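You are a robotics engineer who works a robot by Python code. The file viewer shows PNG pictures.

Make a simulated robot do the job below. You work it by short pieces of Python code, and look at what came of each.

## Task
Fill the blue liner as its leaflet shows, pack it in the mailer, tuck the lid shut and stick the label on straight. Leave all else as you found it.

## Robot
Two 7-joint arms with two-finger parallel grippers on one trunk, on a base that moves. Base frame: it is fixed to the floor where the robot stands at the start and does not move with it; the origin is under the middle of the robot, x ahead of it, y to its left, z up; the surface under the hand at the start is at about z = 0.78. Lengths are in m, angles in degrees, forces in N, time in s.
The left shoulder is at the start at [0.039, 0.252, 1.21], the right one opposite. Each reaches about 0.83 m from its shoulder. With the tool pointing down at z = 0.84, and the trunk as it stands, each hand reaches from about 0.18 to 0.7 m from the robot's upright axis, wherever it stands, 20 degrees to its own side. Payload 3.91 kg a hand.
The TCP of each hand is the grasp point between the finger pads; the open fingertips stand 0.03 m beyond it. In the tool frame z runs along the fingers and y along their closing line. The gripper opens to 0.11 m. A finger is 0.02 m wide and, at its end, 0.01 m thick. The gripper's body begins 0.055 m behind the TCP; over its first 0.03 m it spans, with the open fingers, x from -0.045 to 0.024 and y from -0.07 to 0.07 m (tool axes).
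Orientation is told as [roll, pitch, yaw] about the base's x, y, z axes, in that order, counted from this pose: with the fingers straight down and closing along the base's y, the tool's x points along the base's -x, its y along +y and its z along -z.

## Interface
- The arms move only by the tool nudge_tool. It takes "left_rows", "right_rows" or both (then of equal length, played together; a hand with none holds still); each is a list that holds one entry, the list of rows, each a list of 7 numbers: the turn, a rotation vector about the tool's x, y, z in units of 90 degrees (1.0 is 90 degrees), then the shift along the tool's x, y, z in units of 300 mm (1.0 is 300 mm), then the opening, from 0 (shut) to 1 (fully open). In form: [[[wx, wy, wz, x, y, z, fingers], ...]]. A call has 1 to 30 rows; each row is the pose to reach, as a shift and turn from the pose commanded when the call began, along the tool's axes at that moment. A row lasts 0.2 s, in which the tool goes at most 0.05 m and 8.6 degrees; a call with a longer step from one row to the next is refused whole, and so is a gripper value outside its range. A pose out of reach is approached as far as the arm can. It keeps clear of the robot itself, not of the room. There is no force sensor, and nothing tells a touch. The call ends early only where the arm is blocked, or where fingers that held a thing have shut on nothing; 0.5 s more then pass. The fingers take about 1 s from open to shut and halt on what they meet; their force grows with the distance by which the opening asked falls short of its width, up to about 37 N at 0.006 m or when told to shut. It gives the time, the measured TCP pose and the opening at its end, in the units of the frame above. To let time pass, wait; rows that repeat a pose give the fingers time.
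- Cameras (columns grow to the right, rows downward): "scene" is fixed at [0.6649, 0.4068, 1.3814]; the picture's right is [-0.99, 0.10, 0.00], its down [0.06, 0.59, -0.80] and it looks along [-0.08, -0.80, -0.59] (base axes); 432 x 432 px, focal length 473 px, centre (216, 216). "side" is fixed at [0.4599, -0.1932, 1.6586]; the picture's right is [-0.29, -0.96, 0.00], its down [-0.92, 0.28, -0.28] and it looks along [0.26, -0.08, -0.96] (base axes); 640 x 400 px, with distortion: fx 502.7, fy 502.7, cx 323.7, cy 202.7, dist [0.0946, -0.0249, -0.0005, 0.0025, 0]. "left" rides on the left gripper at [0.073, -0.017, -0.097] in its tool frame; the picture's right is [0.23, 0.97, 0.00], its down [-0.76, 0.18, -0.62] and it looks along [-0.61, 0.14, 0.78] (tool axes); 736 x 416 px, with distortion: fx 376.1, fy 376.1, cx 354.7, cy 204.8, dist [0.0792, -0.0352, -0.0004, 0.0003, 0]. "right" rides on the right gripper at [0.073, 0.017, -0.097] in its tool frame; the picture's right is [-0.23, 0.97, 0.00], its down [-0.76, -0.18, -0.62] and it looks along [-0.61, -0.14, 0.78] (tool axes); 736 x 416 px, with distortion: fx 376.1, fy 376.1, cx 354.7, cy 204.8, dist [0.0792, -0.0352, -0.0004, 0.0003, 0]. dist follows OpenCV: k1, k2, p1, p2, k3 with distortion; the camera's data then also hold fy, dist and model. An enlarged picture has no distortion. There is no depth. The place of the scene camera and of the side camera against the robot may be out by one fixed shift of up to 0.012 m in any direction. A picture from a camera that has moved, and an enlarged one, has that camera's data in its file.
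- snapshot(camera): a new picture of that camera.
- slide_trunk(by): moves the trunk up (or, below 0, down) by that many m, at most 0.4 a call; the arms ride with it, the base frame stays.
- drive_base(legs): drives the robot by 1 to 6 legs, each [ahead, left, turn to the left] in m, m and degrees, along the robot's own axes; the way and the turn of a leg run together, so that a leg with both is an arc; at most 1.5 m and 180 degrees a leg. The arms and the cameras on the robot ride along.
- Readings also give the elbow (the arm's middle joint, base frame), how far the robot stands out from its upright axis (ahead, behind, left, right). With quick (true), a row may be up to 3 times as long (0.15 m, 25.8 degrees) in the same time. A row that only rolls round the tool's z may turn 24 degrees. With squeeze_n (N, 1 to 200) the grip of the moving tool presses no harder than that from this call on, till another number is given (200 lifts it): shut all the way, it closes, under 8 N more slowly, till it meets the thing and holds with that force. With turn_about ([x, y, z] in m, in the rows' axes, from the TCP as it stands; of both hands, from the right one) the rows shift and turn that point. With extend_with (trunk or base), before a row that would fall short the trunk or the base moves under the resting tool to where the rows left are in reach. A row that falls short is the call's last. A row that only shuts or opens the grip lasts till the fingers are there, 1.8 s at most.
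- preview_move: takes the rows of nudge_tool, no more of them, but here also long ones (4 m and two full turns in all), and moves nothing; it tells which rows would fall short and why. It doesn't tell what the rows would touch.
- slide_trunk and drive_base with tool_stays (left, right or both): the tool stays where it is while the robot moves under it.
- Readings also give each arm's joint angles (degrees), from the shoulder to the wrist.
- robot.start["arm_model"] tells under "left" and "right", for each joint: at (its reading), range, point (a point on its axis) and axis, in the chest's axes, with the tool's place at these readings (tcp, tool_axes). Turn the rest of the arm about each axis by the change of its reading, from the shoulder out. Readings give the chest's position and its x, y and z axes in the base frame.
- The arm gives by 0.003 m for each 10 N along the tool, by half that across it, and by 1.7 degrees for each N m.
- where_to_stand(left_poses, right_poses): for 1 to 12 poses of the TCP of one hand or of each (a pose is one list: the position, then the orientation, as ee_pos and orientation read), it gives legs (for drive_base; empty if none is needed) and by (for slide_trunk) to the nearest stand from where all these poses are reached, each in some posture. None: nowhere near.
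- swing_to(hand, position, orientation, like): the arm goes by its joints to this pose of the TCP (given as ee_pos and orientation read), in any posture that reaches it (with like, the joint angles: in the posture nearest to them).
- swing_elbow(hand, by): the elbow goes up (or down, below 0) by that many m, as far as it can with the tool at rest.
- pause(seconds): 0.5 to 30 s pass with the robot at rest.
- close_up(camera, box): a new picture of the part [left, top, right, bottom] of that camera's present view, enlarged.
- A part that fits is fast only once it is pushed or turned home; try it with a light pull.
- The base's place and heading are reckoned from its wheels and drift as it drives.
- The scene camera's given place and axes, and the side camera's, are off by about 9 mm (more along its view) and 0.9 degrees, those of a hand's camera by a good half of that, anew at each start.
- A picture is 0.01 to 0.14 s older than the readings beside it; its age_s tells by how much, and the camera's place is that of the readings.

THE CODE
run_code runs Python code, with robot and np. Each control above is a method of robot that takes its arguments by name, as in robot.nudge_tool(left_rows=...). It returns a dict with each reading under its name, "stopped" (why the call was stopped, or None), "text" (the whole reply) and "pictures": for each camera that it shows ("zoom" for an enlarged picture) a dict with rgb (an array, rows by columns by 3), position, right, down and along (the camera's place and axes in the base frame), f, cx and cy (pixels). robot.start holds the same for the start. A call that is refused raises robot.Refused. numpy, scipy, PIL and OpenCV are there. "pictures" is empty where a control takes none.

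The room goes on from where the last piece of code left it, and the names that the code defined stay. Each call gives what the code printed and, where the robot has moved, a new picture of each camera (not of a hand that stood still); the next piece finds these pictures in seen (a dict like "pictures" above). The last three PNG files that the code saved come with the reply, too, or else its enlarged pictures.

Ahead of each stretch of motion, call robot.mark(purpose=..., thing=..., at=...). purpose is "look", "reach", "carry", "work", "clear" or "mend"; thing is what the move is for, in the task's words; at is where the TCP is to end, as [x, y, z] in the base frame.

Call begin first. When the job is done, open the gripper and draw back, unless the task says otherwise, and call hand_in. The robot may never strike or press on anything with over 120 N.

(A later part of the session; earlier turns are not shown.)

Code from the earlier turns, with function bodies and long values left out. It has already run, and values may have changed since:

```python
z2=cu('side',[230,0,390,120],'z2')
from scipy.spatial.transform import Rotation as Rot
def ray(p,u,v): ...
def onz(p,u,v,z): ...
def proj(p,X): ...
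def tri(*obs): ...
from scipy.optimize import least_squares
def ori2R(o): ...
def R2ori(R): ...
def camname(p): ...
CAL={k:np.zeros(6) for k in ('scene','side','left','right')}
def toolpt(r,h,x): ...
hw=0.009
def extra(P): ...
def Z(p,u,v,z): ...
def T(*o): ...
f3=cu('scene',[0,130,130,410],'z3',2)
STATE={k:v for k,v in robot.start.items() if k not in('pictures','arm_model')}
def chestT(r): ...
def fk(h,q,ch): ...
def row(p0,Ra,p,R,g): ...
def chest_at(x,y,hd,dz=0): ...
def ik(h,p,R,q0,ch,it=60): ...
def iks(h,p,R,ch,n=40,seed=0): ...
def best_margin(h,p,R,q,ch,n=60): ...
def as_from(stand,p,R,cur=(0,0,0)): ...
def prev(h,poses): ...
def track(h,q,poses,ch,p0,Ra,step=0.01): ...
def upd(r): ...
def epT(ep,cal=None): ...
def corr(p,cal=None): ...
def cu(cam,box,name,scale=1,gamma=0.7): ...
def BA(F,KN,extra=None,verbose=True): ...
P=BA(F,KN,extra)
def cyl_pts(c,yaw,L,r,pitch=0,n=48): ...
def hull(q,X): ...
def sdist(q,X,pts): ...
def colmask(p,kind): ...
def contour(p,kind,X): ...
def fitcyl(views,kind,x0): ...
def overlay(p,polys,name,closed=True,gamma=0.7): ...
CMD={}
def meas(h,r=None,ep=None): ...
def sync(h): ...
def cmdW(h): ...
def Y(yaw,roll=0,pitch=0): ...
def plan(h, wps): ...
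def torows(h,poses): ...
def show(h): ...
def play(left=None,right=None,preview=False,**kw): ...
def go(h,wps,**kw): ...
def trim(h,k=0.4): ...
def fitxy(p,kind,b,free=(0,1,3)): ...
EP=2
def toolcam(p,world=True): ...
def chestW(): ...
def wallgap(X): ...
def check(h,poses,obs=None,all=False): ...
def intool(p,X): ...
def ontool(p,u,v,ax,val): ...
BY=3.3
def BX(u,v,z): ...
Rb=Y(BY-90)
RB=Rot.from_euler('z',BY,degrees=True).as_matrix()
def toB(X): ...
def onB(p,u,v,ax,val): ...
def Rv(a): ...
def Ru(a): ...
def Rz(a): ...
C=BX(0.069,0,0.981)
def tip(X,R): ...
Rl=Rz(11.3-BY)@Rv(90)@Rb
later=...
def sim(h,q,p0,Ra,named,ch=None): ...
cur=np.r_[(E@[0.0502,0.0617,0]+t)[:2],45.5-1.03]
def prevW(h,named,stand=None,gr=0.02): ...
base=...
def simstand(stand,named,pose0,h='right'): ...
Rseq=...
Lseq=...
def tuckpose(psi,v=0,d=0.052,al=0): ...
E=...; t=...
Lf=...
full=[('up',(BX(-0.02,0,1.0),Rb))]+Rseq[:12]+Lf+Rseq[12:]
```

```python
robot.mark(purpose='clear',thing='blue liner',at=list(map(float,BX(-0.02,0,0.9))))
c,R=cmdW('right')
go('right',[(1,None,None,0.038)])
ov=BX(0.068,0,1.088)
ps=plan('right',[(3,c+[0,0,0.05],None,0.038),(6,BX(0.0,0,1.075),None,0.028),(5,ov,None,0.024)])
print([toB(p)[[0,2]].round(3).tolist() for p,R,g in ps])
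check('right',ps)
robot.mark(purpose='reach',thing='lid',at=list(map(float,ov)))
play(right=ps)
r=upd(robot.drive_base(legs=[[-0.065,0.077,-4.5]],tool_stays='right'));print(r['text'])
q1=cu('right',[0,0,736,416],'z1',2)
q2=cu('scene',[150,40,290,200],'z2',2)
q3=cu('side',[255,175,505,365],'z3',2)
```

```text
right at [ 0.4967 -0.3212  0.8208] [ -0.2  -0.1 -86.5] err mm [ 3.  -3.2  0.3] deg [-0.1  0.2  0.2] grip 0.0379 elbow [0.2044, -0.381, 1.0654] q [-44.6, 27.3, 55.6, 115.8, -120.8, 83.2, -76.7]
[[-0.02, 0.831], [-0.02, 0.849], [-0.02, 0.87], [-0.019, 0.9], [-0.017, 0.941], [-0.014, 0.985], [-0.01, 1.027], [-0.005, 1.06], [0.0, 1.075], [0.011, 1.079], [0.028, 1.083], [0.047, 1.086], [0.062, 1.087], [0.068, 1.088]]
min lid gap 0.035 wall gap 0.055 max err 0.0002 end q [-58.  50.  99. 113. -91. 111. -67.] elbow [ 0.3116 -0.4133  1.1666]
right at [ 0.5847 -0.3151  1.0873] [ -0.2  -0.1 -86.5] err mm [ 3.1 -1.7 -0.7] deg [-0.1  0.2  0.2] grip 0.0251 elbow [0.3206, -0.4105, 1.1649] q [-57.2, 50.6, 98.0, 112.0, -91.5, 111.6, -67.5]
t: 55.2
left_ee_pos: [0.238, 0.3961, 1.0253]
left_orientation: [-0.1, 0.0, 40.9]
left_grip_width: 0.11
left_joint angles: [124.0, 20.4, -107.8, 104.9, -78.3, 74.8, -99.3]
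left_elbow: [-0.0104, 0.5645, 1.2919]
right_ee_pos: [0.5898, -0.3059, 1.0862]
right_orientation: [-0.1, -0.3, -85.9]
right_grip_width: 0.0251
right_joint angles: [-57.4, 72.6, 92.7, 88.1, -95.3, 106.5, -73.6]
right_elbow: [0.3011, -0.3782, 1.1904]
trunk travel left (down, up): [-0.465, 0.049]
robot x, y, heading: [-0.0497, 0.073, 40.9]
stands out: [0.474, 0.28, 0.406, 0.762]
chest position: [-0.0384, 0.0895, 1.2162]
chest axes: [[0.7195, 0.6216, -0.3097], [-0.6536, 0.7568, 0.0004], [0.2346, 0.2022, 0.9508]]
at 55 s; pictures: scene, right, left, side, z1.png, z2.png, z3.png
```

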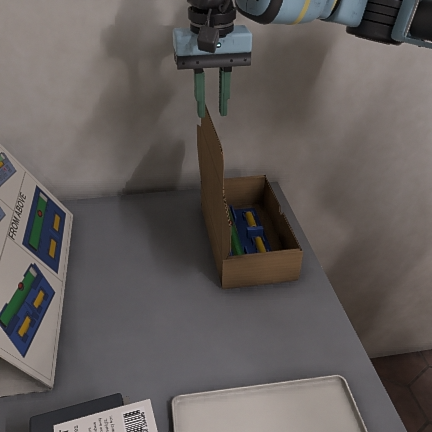

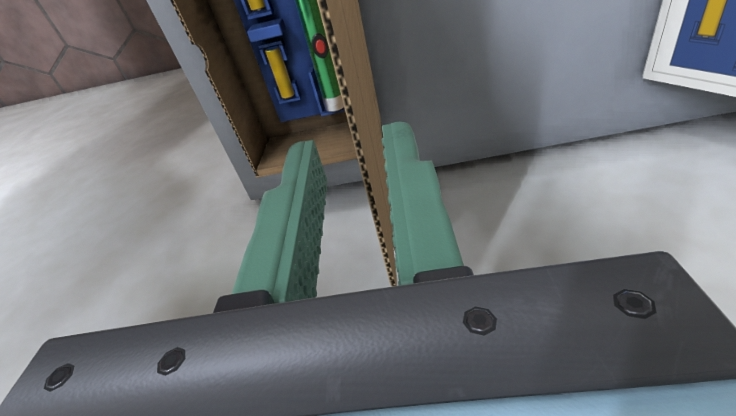

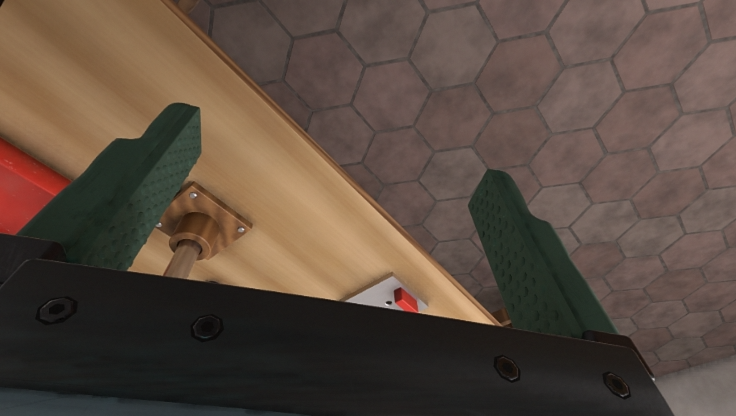

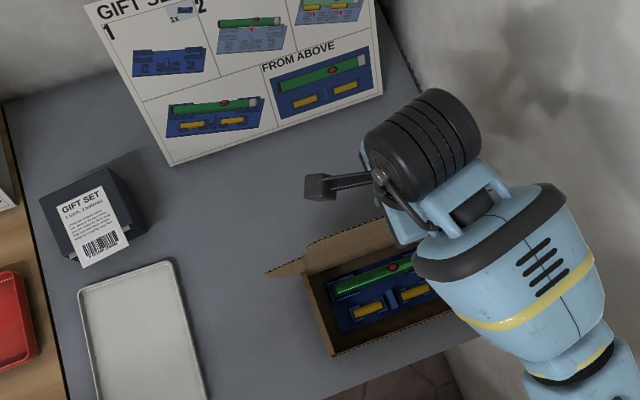

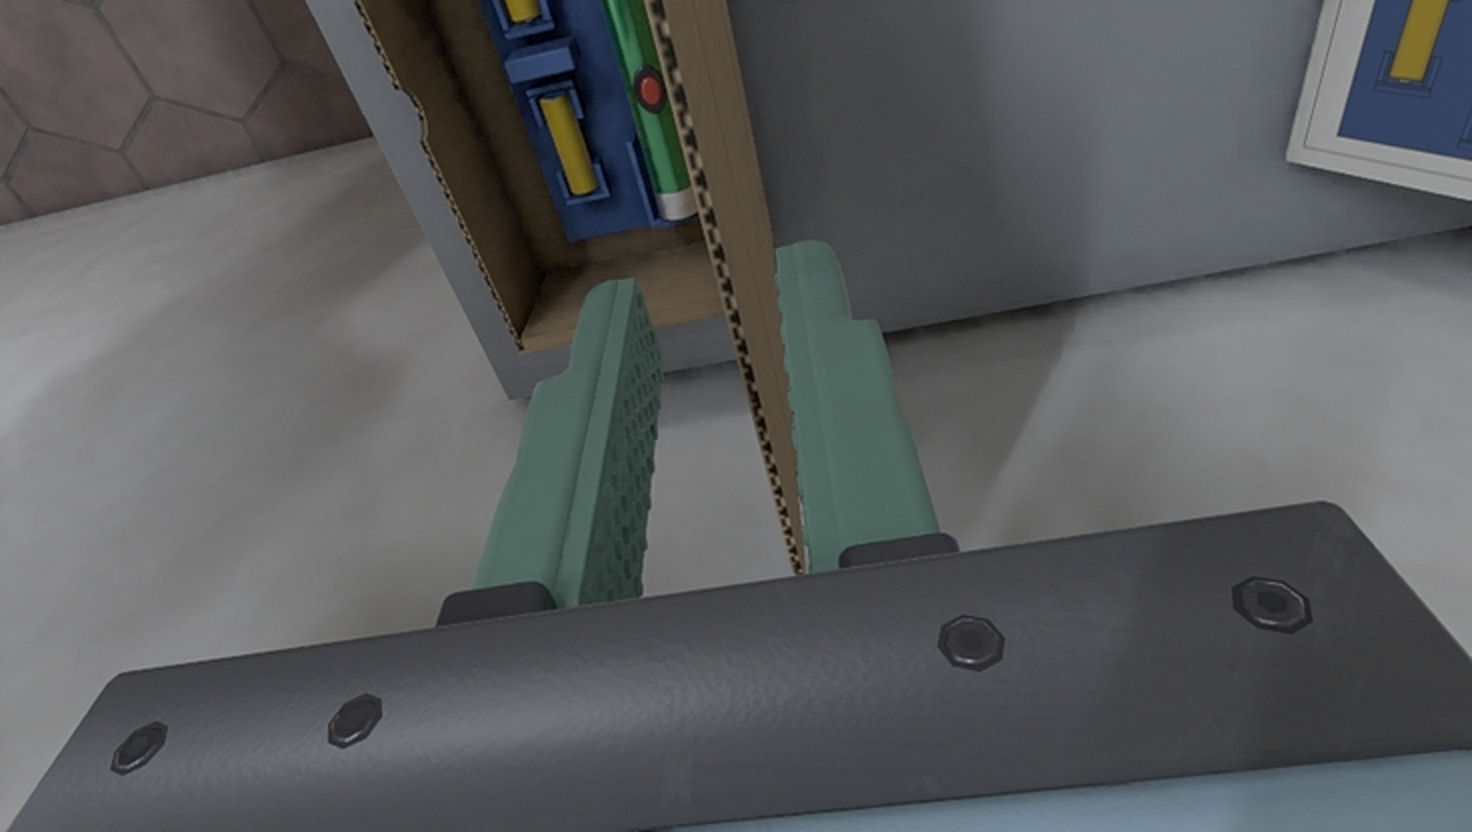

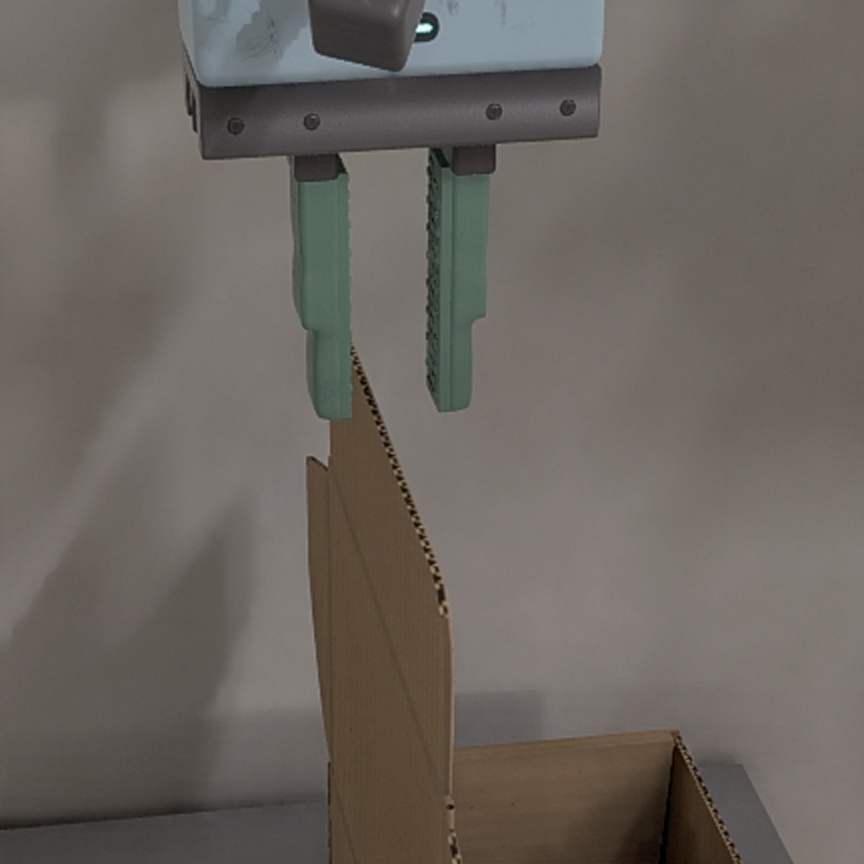

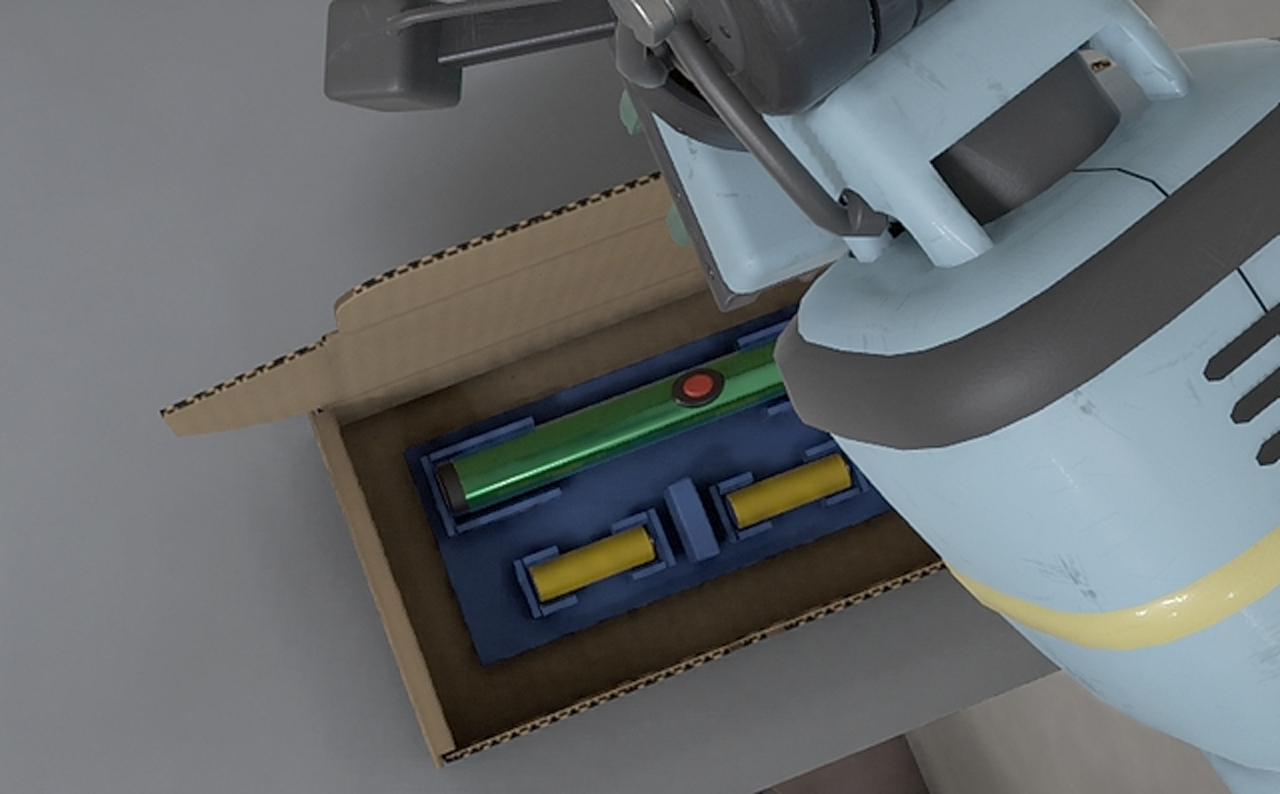

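```python
def locate(ph,obs,fixed=(),full=False):
    x0,R0_=toolcam(ph);q0=corr(ph)
    def mk(d):
        dR=Rot.from_rotvec(d[3:]).as_matrix();q=dict(q0)
        q['position']=x0+d[:3]+dR@(q0['position']-x0)
        for k in('right','down','along'): q[k]=dR@q0[k]
        return q,x0+d[:3],dR@R0_
    def res(d):
        q,x,R=mk(d);r=list(d/[.01,.01,.0015,.003,.003,.015])
        for u,v,X in obs: r+=list((proj(q,X)-[u,v])/q['f']*((X-q['position'])@q['along'])/0.001)
        for p,u,v,xt in fixed:
            c=corr(p);X=x+R@np.array(xt);r+=list((proj(c,X)-[u,v])/c['f']*((X-c['position'])@c['along'])/0.0008)
        return np.array(r)
    s=least_squares(res,np.zeros(6));print('d',s.x[:3]*1000,np.degrees(s.x[3:]),'res',s.fun[6:].round(1));return mk(s.x)
leafR=T((f3,225,262),(z2,565,310))[0]
g=STATE['right_grip_width']/2
qq,x,R=locate(q1,[(519,352,P['FRt']),(509,399,P['tabcorner']),(1288,159,leafR)],[(q2,351,418,[hw,g,.03]),(q2,440,411,[hw,-g,.03])])
print(toB(x),R2ori(R))
for u,v in[(655,0),(797,570)]: print('tuck top',toB(onz(qq,u,v,1.04)))
for u,v in[(0,226),(372,137)]: print('wall',onz(qq,u,v,0),toB(onz(qq,u,v,0)))
for u,v in[(890,332),(1470,229)]: print('table edge',toB(onz(qq,u,v,.78)))
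def newepoch(h,x,R):
    global EP
    Rr=ori2R(STATE[h+'_orientation']);yaw=Rot.from_matrix(R@Rr.T).as_rotvec()[2];E=Rot.from_rotvec([0,0,yaw]).as_matrix()
    t=x-E@np.array(STATE[h+'_ee_pos']);t[2]=0;EP+=1;CAL['ep%d'%EP]=np.r_[t,0,0,yaw];sync('left');sync('right');CMD[h]=(E.T@(x-t),E.T@R);print(CAL['ep%d'%EP],CAL['ep%d'%(EP-1)])
newepoch('right',x,R)
```

```text
d [-1.0085  3.874  -1.7339] [-0.2079  0.0786  0.316 ] res [ 0.9  0.4 -1.1  0.9  0.3  0.1  1.1 -1.  -1.1 -0.6]
[0.0683 0.0019 1.0855] [ -0.1777  -0.4078 -86.5155]
tuck top [0.069  0.0521 1.04  ]
tuck top [ 0.069  -0.0971  1.04  ]
wall [-0.6834 -0.5996  0.    ] [-1.2114 -0.2129  0.    ]
wall [-0.0055 -0.5604  0.    ] [-0.5324 -0.2128  0.    ]
table edge [ 0.1301 -0.2027  0.78  ]
table edge [ 0.4541 -0.2041  0.78  ]
[-0.0047  0.0008  0.      0.      0.     -0.0108] [-0.0011  0.0012 -0.0001 -0.0002  0.0002 -0.018 ]
at 55 s; pictures: none, as the robot has not moved
```

```python
C=BX(0.069,0,0.9812)
def arc(f,a0,a1,n,g,ease=True):
    s=np.arange(1,n+1)/n
    if ease: s=0.5*s+0.5*(3*s**2-2*s**3)
    return [(*f(a0+(a1-a0)*x),g) for x in s]
ps=plan('right',[(4,*tuckpose(0),0.016),(1,None,None,0.0)])
fold=arc(tuckpose,0,117,19,0.0)
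check('right',ps+fold,obs=np.array([BX(-0.069,v,.849) for v in np.linspace(-.125,.125,11)]+[[0.39,y,.78] for y in np.linspace(-.45,-.2,11)]))
play(right=ps+fold,preview=True)
play(right=ps,squeeze_n=10)
robot.mark(purpose='work',thing='lid',at=list(map(float,tuckpose(117)[0])))
play(right=arc(tuckpose,0,75,12,0.0))
r1=cu('scene',[180,90,380,290],'z1',2)
r2=cu('side',[255,175,505,365],'z2',2)
```

```text
min lid gap 0.026 wall gap 0.062 max err 0.0001 end q [ -22.   18.   46.   96. -147.  -39.  -83.] elbow [ 0.0723 -0.3007  0.9587]
every row is in reach
right at [ 0.5822 -0.3115  1.035 ] [  0.    0.  -86.6] err mm [-0.4  1.8  1.8] deg [0.  0.  0.1] grip 0.0024 elbow [0.2962, -0.3804, 1.173] q [-49.6, 70.5, 79.5, 88.8, -97.6, 100.5, -73.9]
right at [ 0.531  -0.3139  0.9969] [ 74.9   0.1 -86.6] err mm [-1.5  2.3  2.2] deg [0.1 0.1 0.1] grip 0.0027 elbow [0.0529, -0.3247, 0.993] q [-30.4, 16.9, 64.7, 123.2, -131.8, 28.1, -87.0]
at 61 s; pictures: scene, right, side, z1.png, z2.png
```

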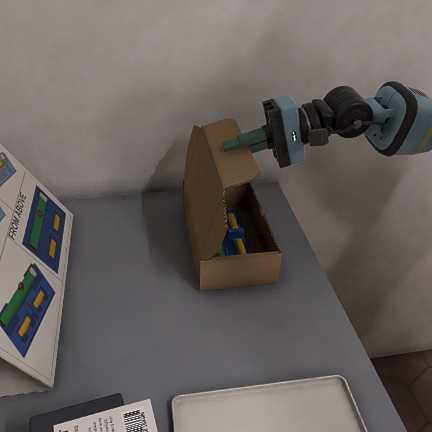

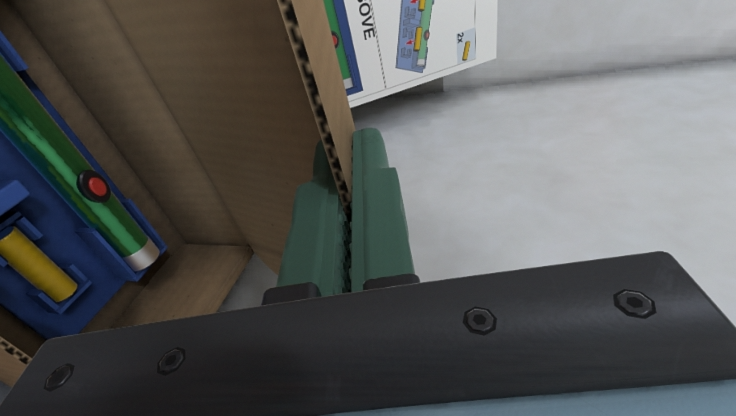

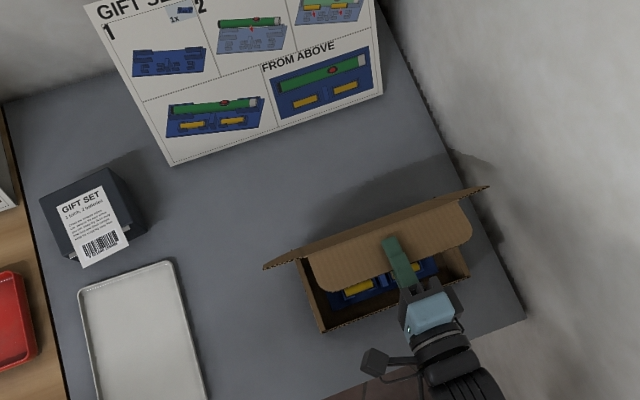

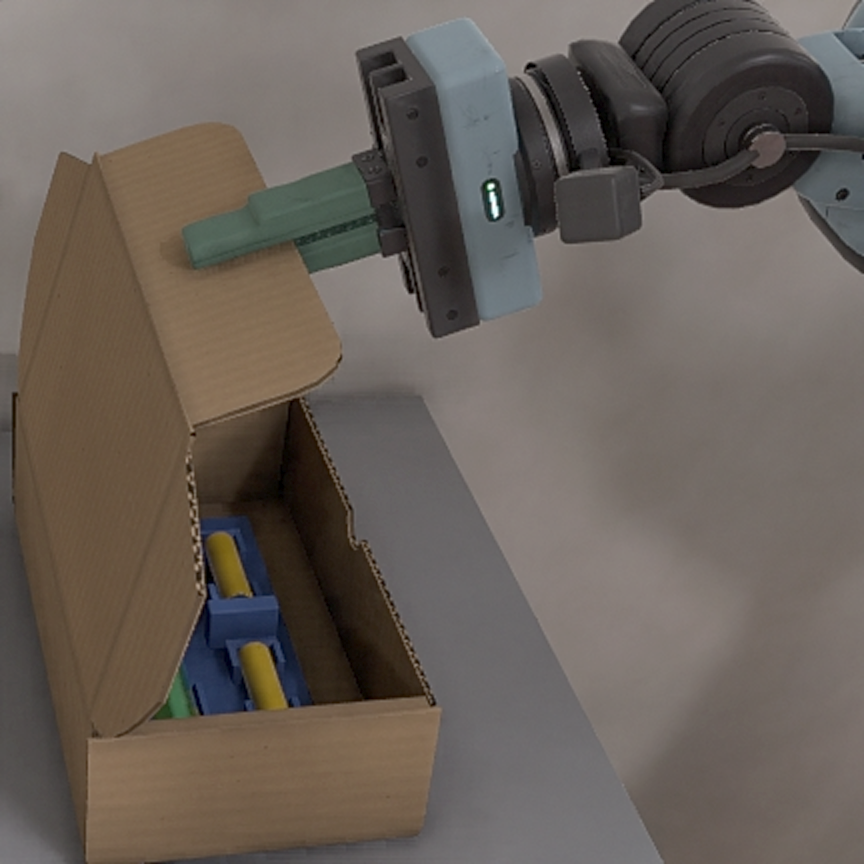

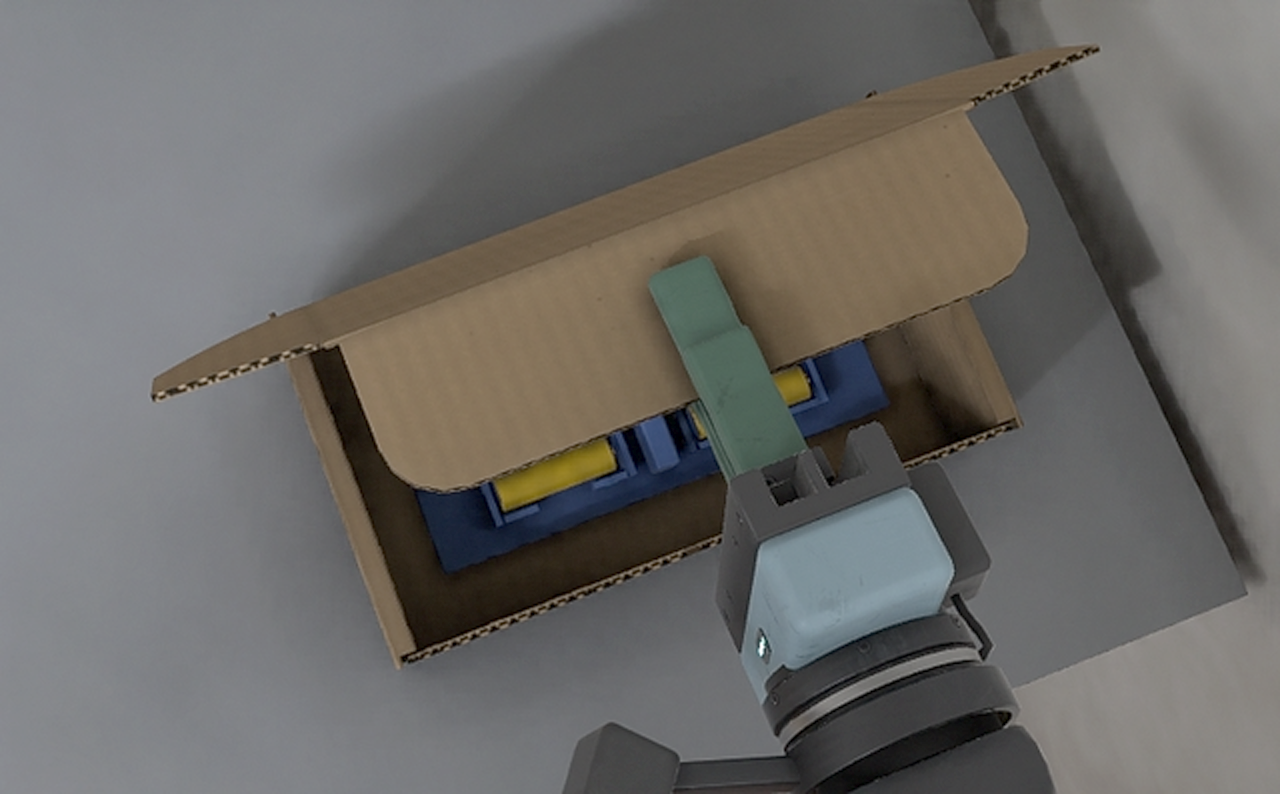

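```python
for n,o in {'FLt':[(r1,440,708),(r2,398,668)],'FRt':[(r1,302,399),(r2,1023,424)],'BLt':[(r1,88,739),(r2,271,314)],'BRt':[(r1,14,394),(r2,876,91)],'creaseL':[(r1,192,429),(r2,340,343)],'creaseR':[(r1,97,155),(r2,963,107)],'Ldust':[(r1,201,597),(r2,153,400)],'Rdust':[(r1,63,152),(r2,1099,47)]}.items():
    X,e=T(*o);print(n,toB(X),e)
r3=cu('scene',[185,230,295,300],'z1',2)
```

```text
FLt [-0.0309  0.1274  0.8496] [0.0001, 0.0001]
FRt [-0.033  -0.1287  0.8338] [0.0031, 0.0031]
BLt [0.1087 0.1269 0.8533] [0.0001, 0.0001]
BRt [ 0.1081 -0.1251  0.8526] [0.0005, 0.0005]
creaseL [0.0675 0.1095 0.9793] [0.0002, 0.0002]
creaseR [ 0.0685 -0.1088  0.9824] [0.0, 0.0]
Ldust [0.0758 0.1731 0.9534] [0.0001, 0.0001]
Rdust [ 0.0759 -0.171   0.9551] [0.0004, 0.0004]
at 61 s; pictures: z1.png
```

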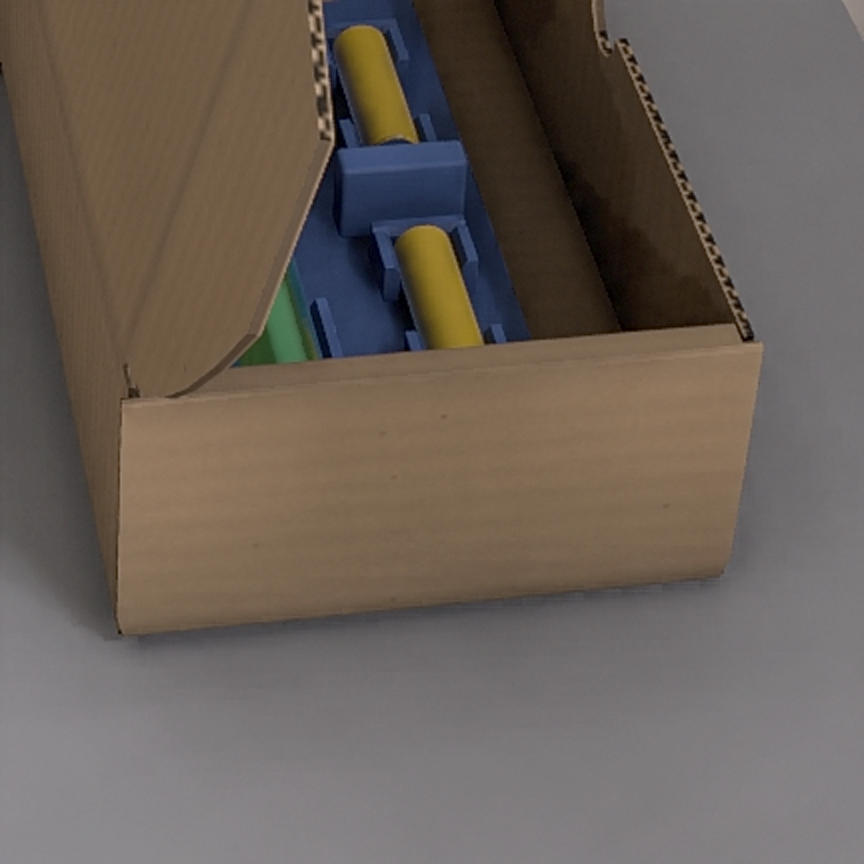

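```python
BO=BX(0.0393,0.001,0);BY=3.3
def tuck2(pitch,lam,pre=0.0025,d=0.052):
    l=np.radians(lam);X=BX(0.0695-0.1322*np.sin(l),-0.001,0.9832-pre-0.1322*(1-np.cos(l)));R=Rv(pitch)@Y(BY-90)
    return X-R[:,2]*d,R
print(toB(cmdW('right')[0]),toB(tuck2(75,17.6)[0]))
robot.mark(purpose='work',thing='lid',at=list(map(float,tuck2(112,-15)[0])))
ps=plan('right',[(2,*tuck2(75,17.6),0)])+[(*tuck2(75+15*s,17.6*(1-s)),0) for s in(.12,.3,.52,.74,.9,1)]
play(right=ps,squeeze_n=30)
r1=cu('scene',[160,90,360,290],'z1',2)
r2=cu('side',[245,150,495,340],'z2',2)
```

```text
[-0.0205 -0.001   0.9947] [-0.0207 -0.001   0.988 ]
right at [ 0.571  -0.312   0.9831] [ 89.8   0.1 -86.6] err mm [0.6 2.  2.4] deg [0.1 0.2 0.1] grip 0.0023 elbow [0.0822, -0.3197, 0.9765] q [-25.1, 19.4, 56.3, 112.1, -131.1, 5.6, -93.9]
at 63 s; pictures: scene, right, side, z1.png, z2.png
```

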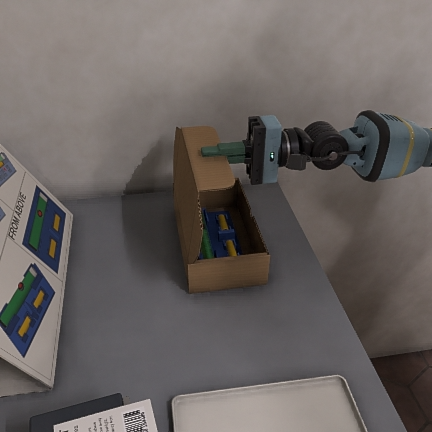

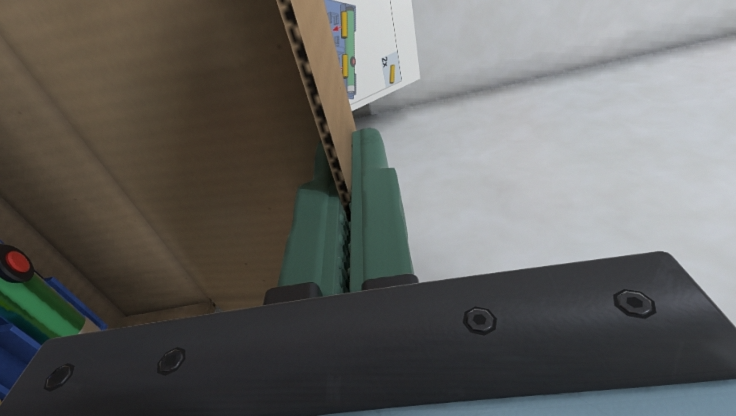

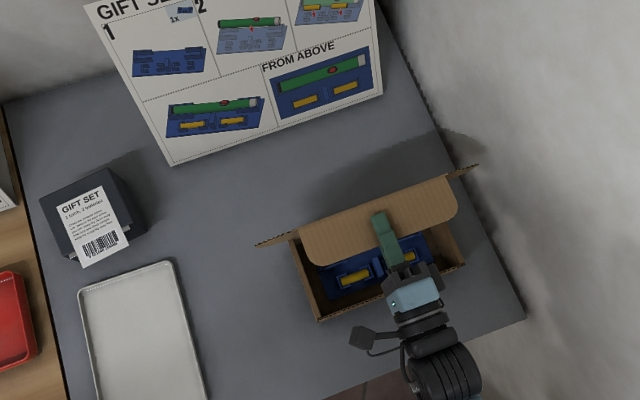

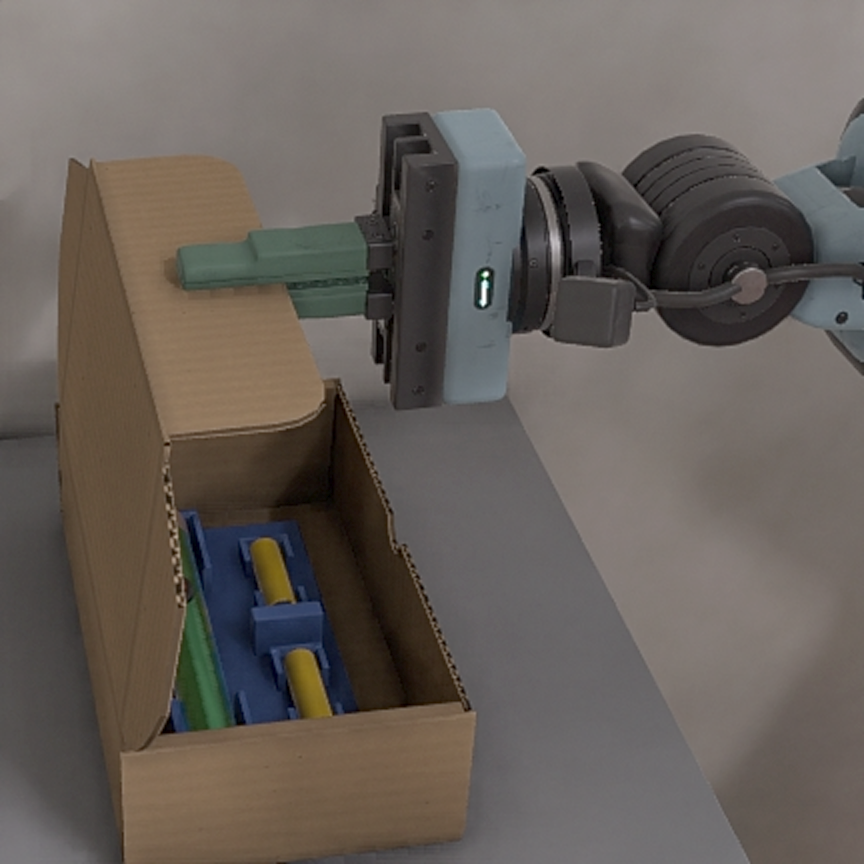

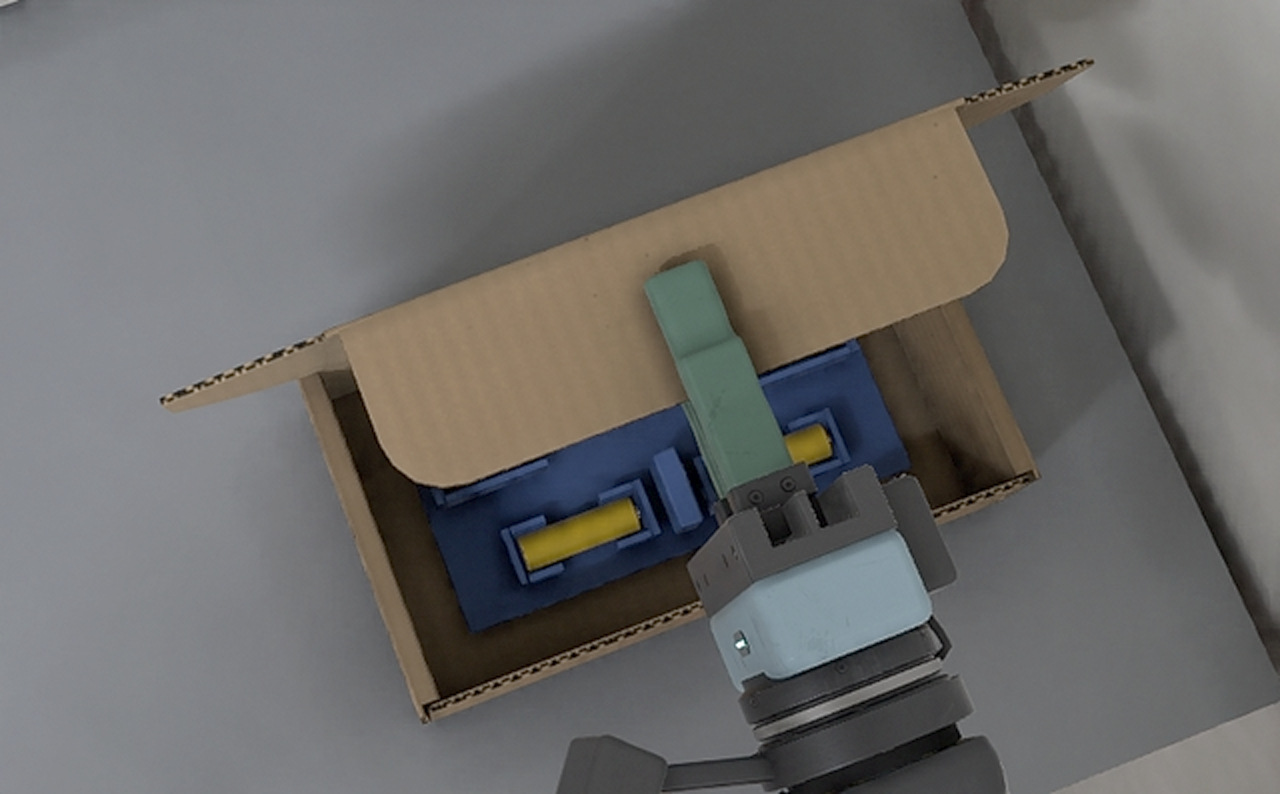

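```python
for n,o in {'FLt':[(r1,476,712),(r2,425,724)],'FRt':[(r1,339,379),(r2,1039,476)],'creaseL':[(r1,167,441),(r2,337,328)],'creaseR':[(r1,92,162),(r2,955,102)],'Ldust':[(r1,182,606),(r2,161,402)],'Rdust':[(r1,71,159),(r2,1093,62)]}.items():
    X,e=T(*o);print(n,toB(X),e)
print(onB(r1,122,752,1,0.126))
print('finger',toB(T((r1,180,264),(r2,646,283))[0]))
```

```text
FLt [-0.0514  0.1252  0.8489] [0.0011, 0.0011]
FRt [-0.0487 -0.1255  0.8497] [0.0002, 0.0002]
creaseL [0.0691 0.1091 0.9792] [0.0011, 0.0011]
creaseR [ 0.0696 -0.1107  0.9816] [0.0001, 0.0001]
Ldust [0.0726 0.172  0.9541] [0.0002, 0.0002]
Rdust [ 0.073  -0.1719  0.9541] [0.0004, 0.0004]
[0.0898 0.126  0.8498]
finger [0.0472 0.0111 0.9944]
at 63 s; pictures: none, as the robot has not moved
```

```python
BO=BX(0.0193,0,0);BY=3.6;RB=Rz(BY)
def tuck2(pitch,lam,pre=0.0032,d=0.052):
    l=np.radians(lam);X=BX(0.0695-0.1322*np.sin(l),-0.001,0.9832-pre-0.1322*(1-np.cos(l)));R=Rv(pitch)@Y(BY-90)
    return X-R[:,2]*d,R
print(toB(cmdW('right')[0]),toB(tuck2(90,8.4)[0]))
ps=[(*tuck2(90+22*a,8.4-20.4*b),0) for a,b in((0,.05),(.04,.2),(.14,.38),(.3,.55),(.5,.72),(.72,.86),(.9,.96),(1,1))]
check('right',ps,obs=np.array([BX(-0.069,v,.849) for v in np.linspace(-.125,.125,21)]))
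play(right=ps)
r1=cu('scene',[150,100,350,300],'z1',2)
r2=cu('side',[245,140,495,330],'z2',2)
```

```text
[-0.0018 -0.001   0.9807] [-0.0018 -0.001   0.9786]
min lid gap 0.014 wall gap 0.154 max err 0.0001 end q [ -17.   30.   40.   87. -135.  -34.  -90.] elbow [ 0.1477 -0.3204  0.969 ]
right at [ 0.6219 -0.3092  0.9635] [112.7   0.2 -86.1] err mm [1.  1.7 5.9] deg [ 0.2 -0.7  0.3] grip 0.0023 elbow [0.1577, -0.318, 0.9704] q [-16.8, 30.5, 40.5, 87.6, -135.5, -33.8, -89.9]
at 65 s; pictures: scene, right, side, z1.png, z2.png
```

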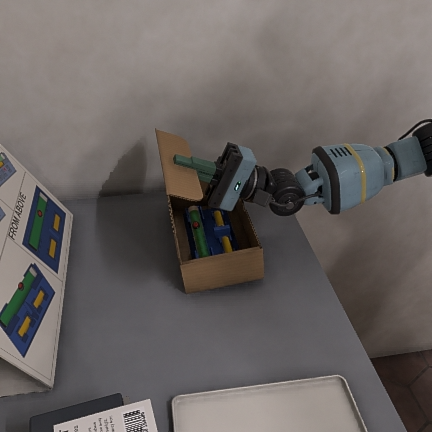

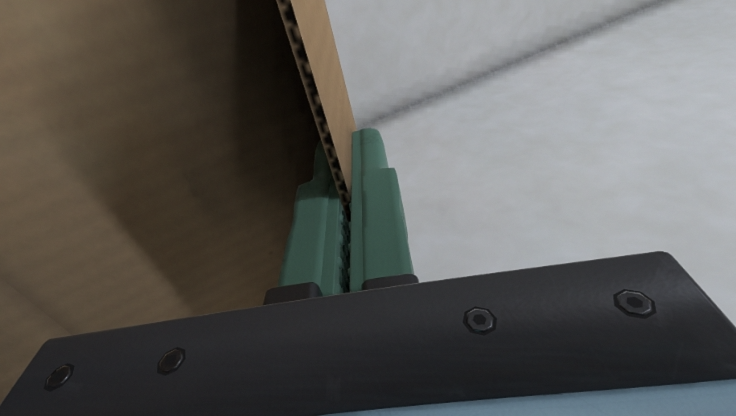

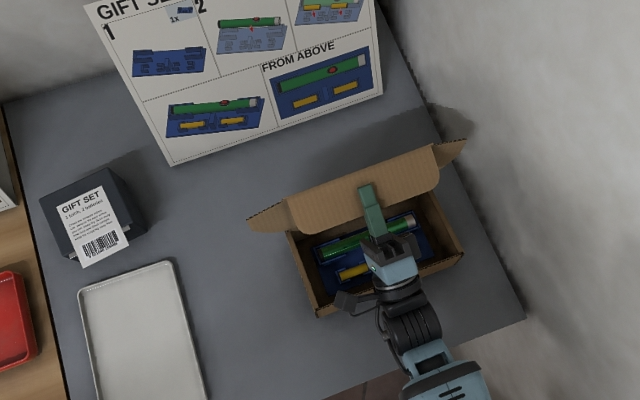

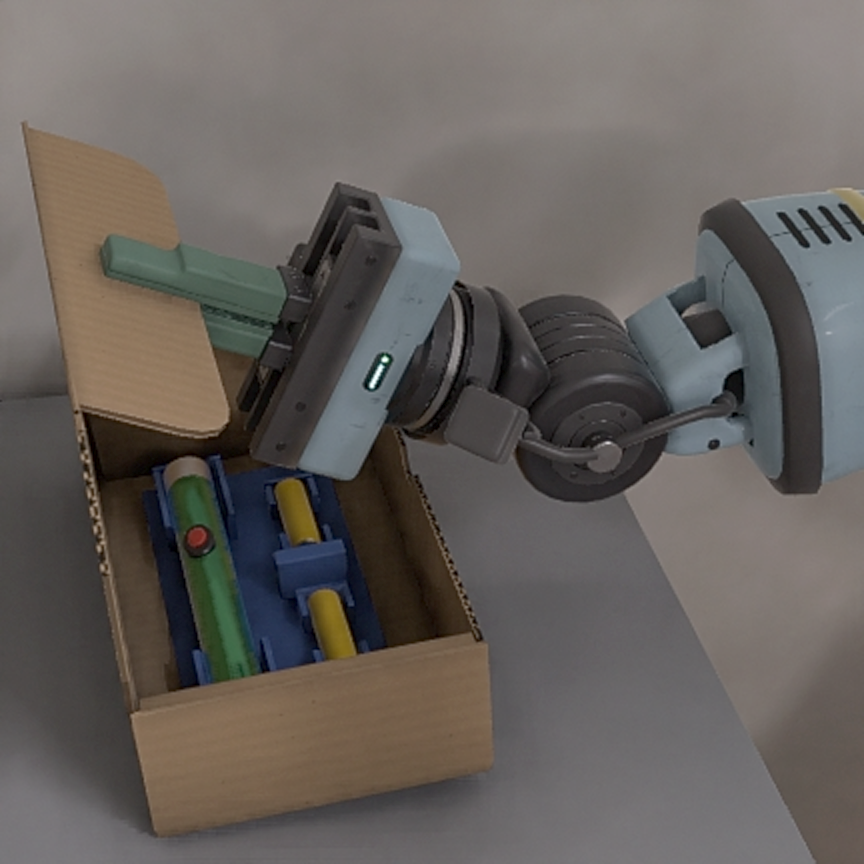

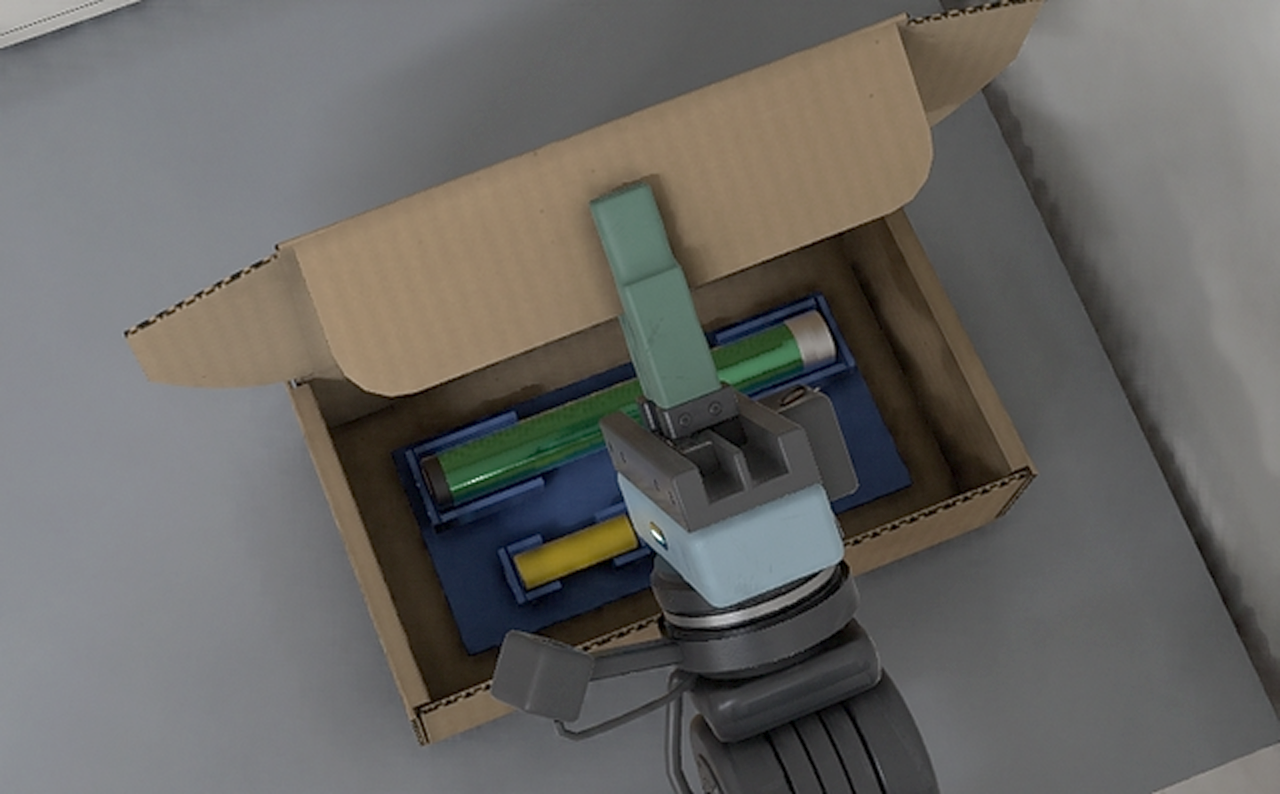

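```python
print(toB(T((r1,490,642),(r2,413,711))[0]),toB(T((r1,133,714),(r2,286,383))[0]),toB(T((r1,76,408),(r2,288,243))[0]))
robot.mark(purpose='work',thing='lid',at=list(map(float,tuck2(88,0,0)[0])))
ps=[(*tuck2(112-24*a,-12+12.5*b,0.0032-0.002*a),0) for a,b in((.1,.06),(.28,.2),(.48,.4),(.68,.62),(.84,.8),(.95,.93),(1,1))]
play(right=ps)
r0=cu('scene',[150,100,350,300],'z3',1)
go('right',[(3,None,None,0.04)])
r1=cu('scene',[150,100,350,300],'z1',2)
r2=cu('side',[245,140,495,330],'z2',2)
```

```text
[-0.0541  0.1241  0.8644] [0.0835 0.1254 0.8488] [0.097  0.1091 0.98  ]
right at [ 0.5878 -0.3118  0.9853] [ 87.7   0.3 -86.2] err mm [-0.8  1.1  1.5] deg [0.3 0.3 0.2] grip 0.0023 elbow [0.0984, -0.3184, 0.9693] q [-22.3, 21.7, 57.2, 110.6, -129.9, 10.6, -95.2]
right at [ 0.5876 -0.3118  0.9851] [ 88.1   0.  -86. ] err mm [-1.   1.1  1.3] deg [ 0.  -0.1  0.4] grip 0.0401 elbow [0.1002, -0.3186, 0.9692] q [-22.4, 21.7, 57.1, 110.5, -129.8, 10.1, -95.4]
at 68 s; pictures: scene, right, side, z3.png, z1.png, z2.png
```

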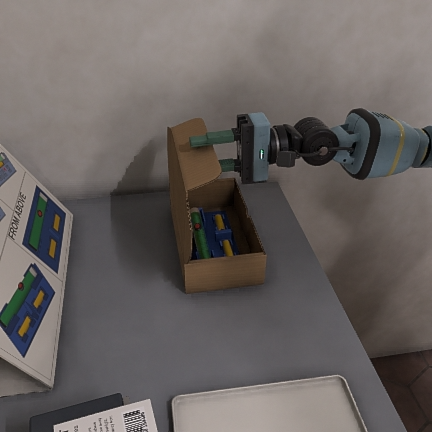

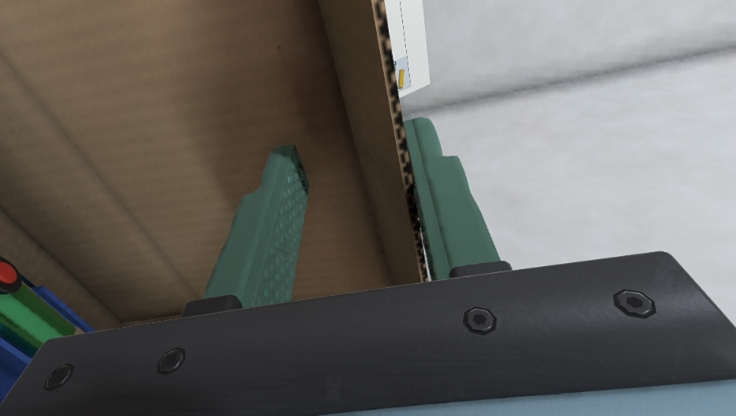

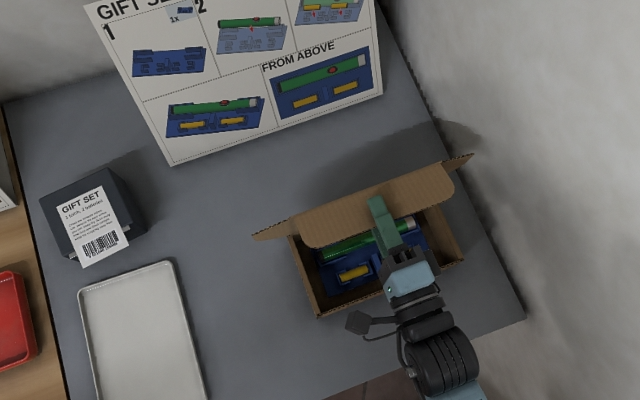

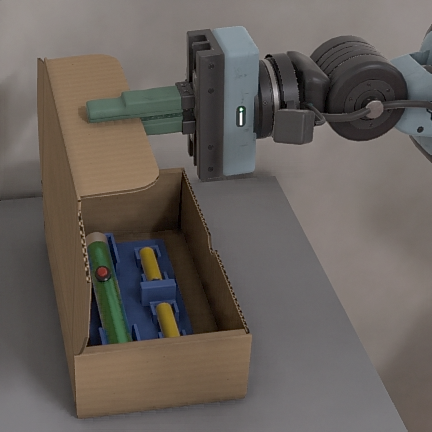

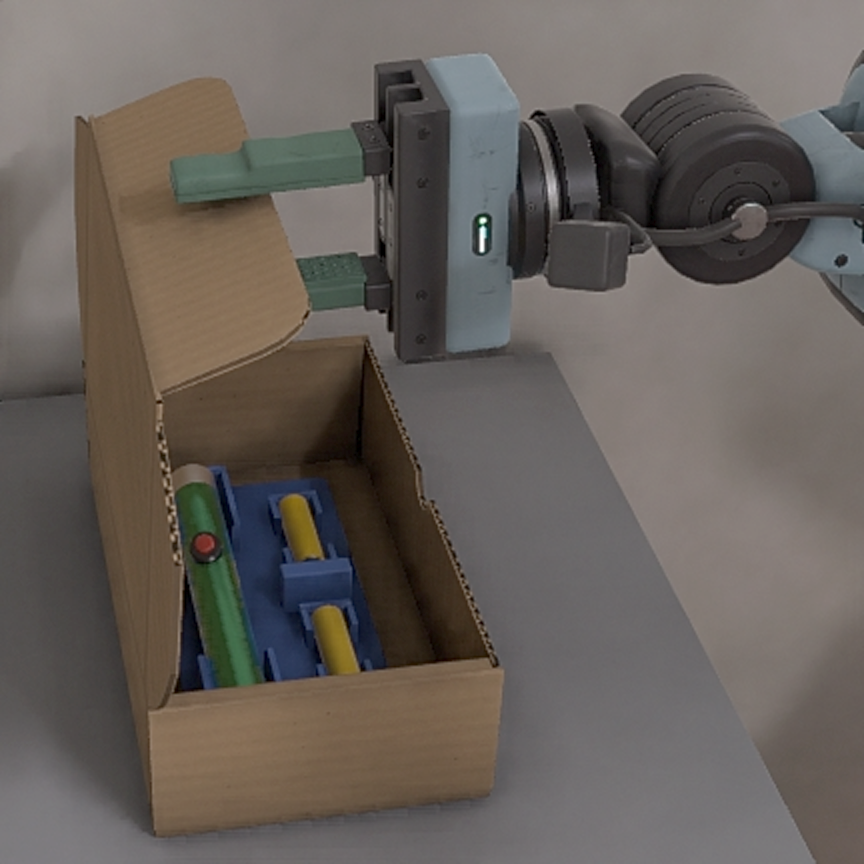

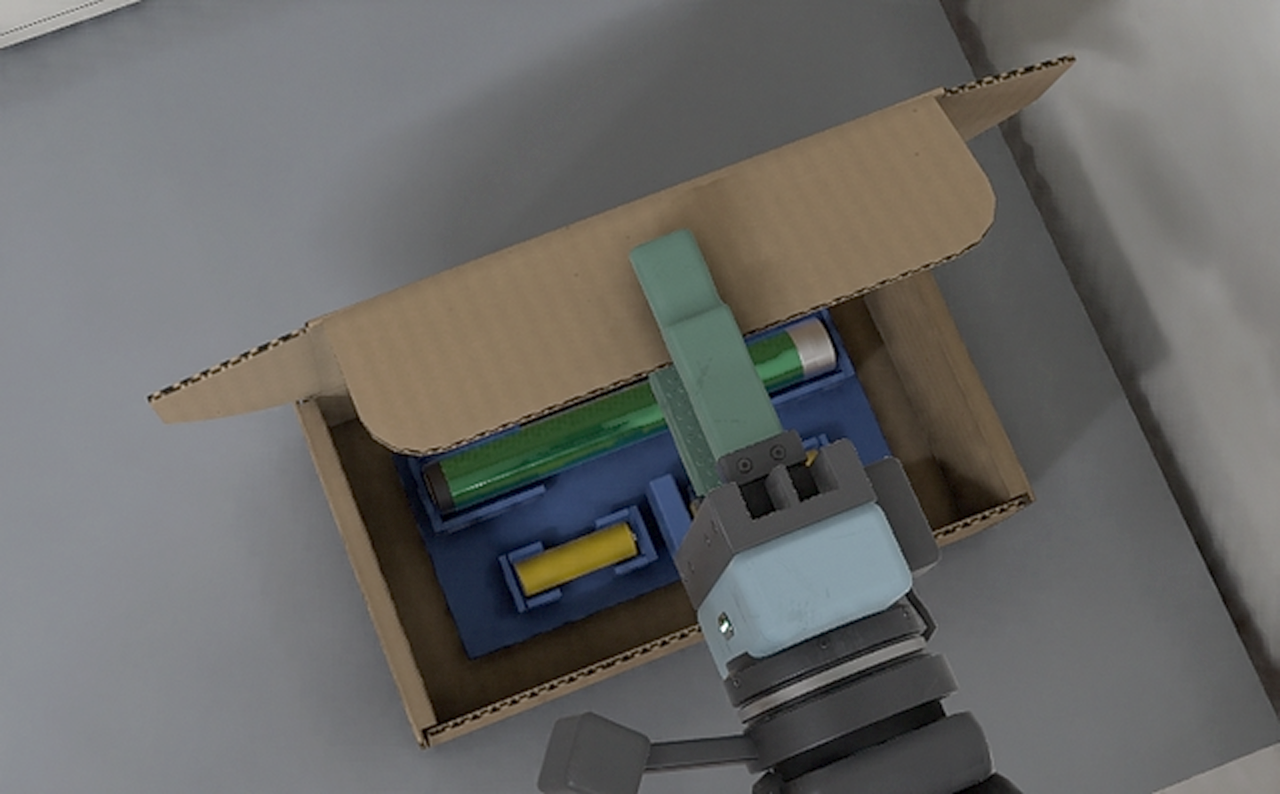

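```python
go('right',[(4,None,None,0.10)])
r1=cu('scene',[150,90,360,300],'z1',2)
r2=cu('side',[245,140,495,330],'z2',2)
```

```text
right at [ 0.5876 -0.3118  0.9853] [ 88.1   0.  -86. ] err mm [-1.   1.1  1.5] deg [ 0.  -0.1  0.4] grip 0.1003 elbow [0.1002, -0.3186, 0.9692] q [-22.4, 21.7, 57.1, 110.5, -129.8, 10.1, -95.4]
at 70 s; pictures: scene, right, side, z1.png, z2.png
```

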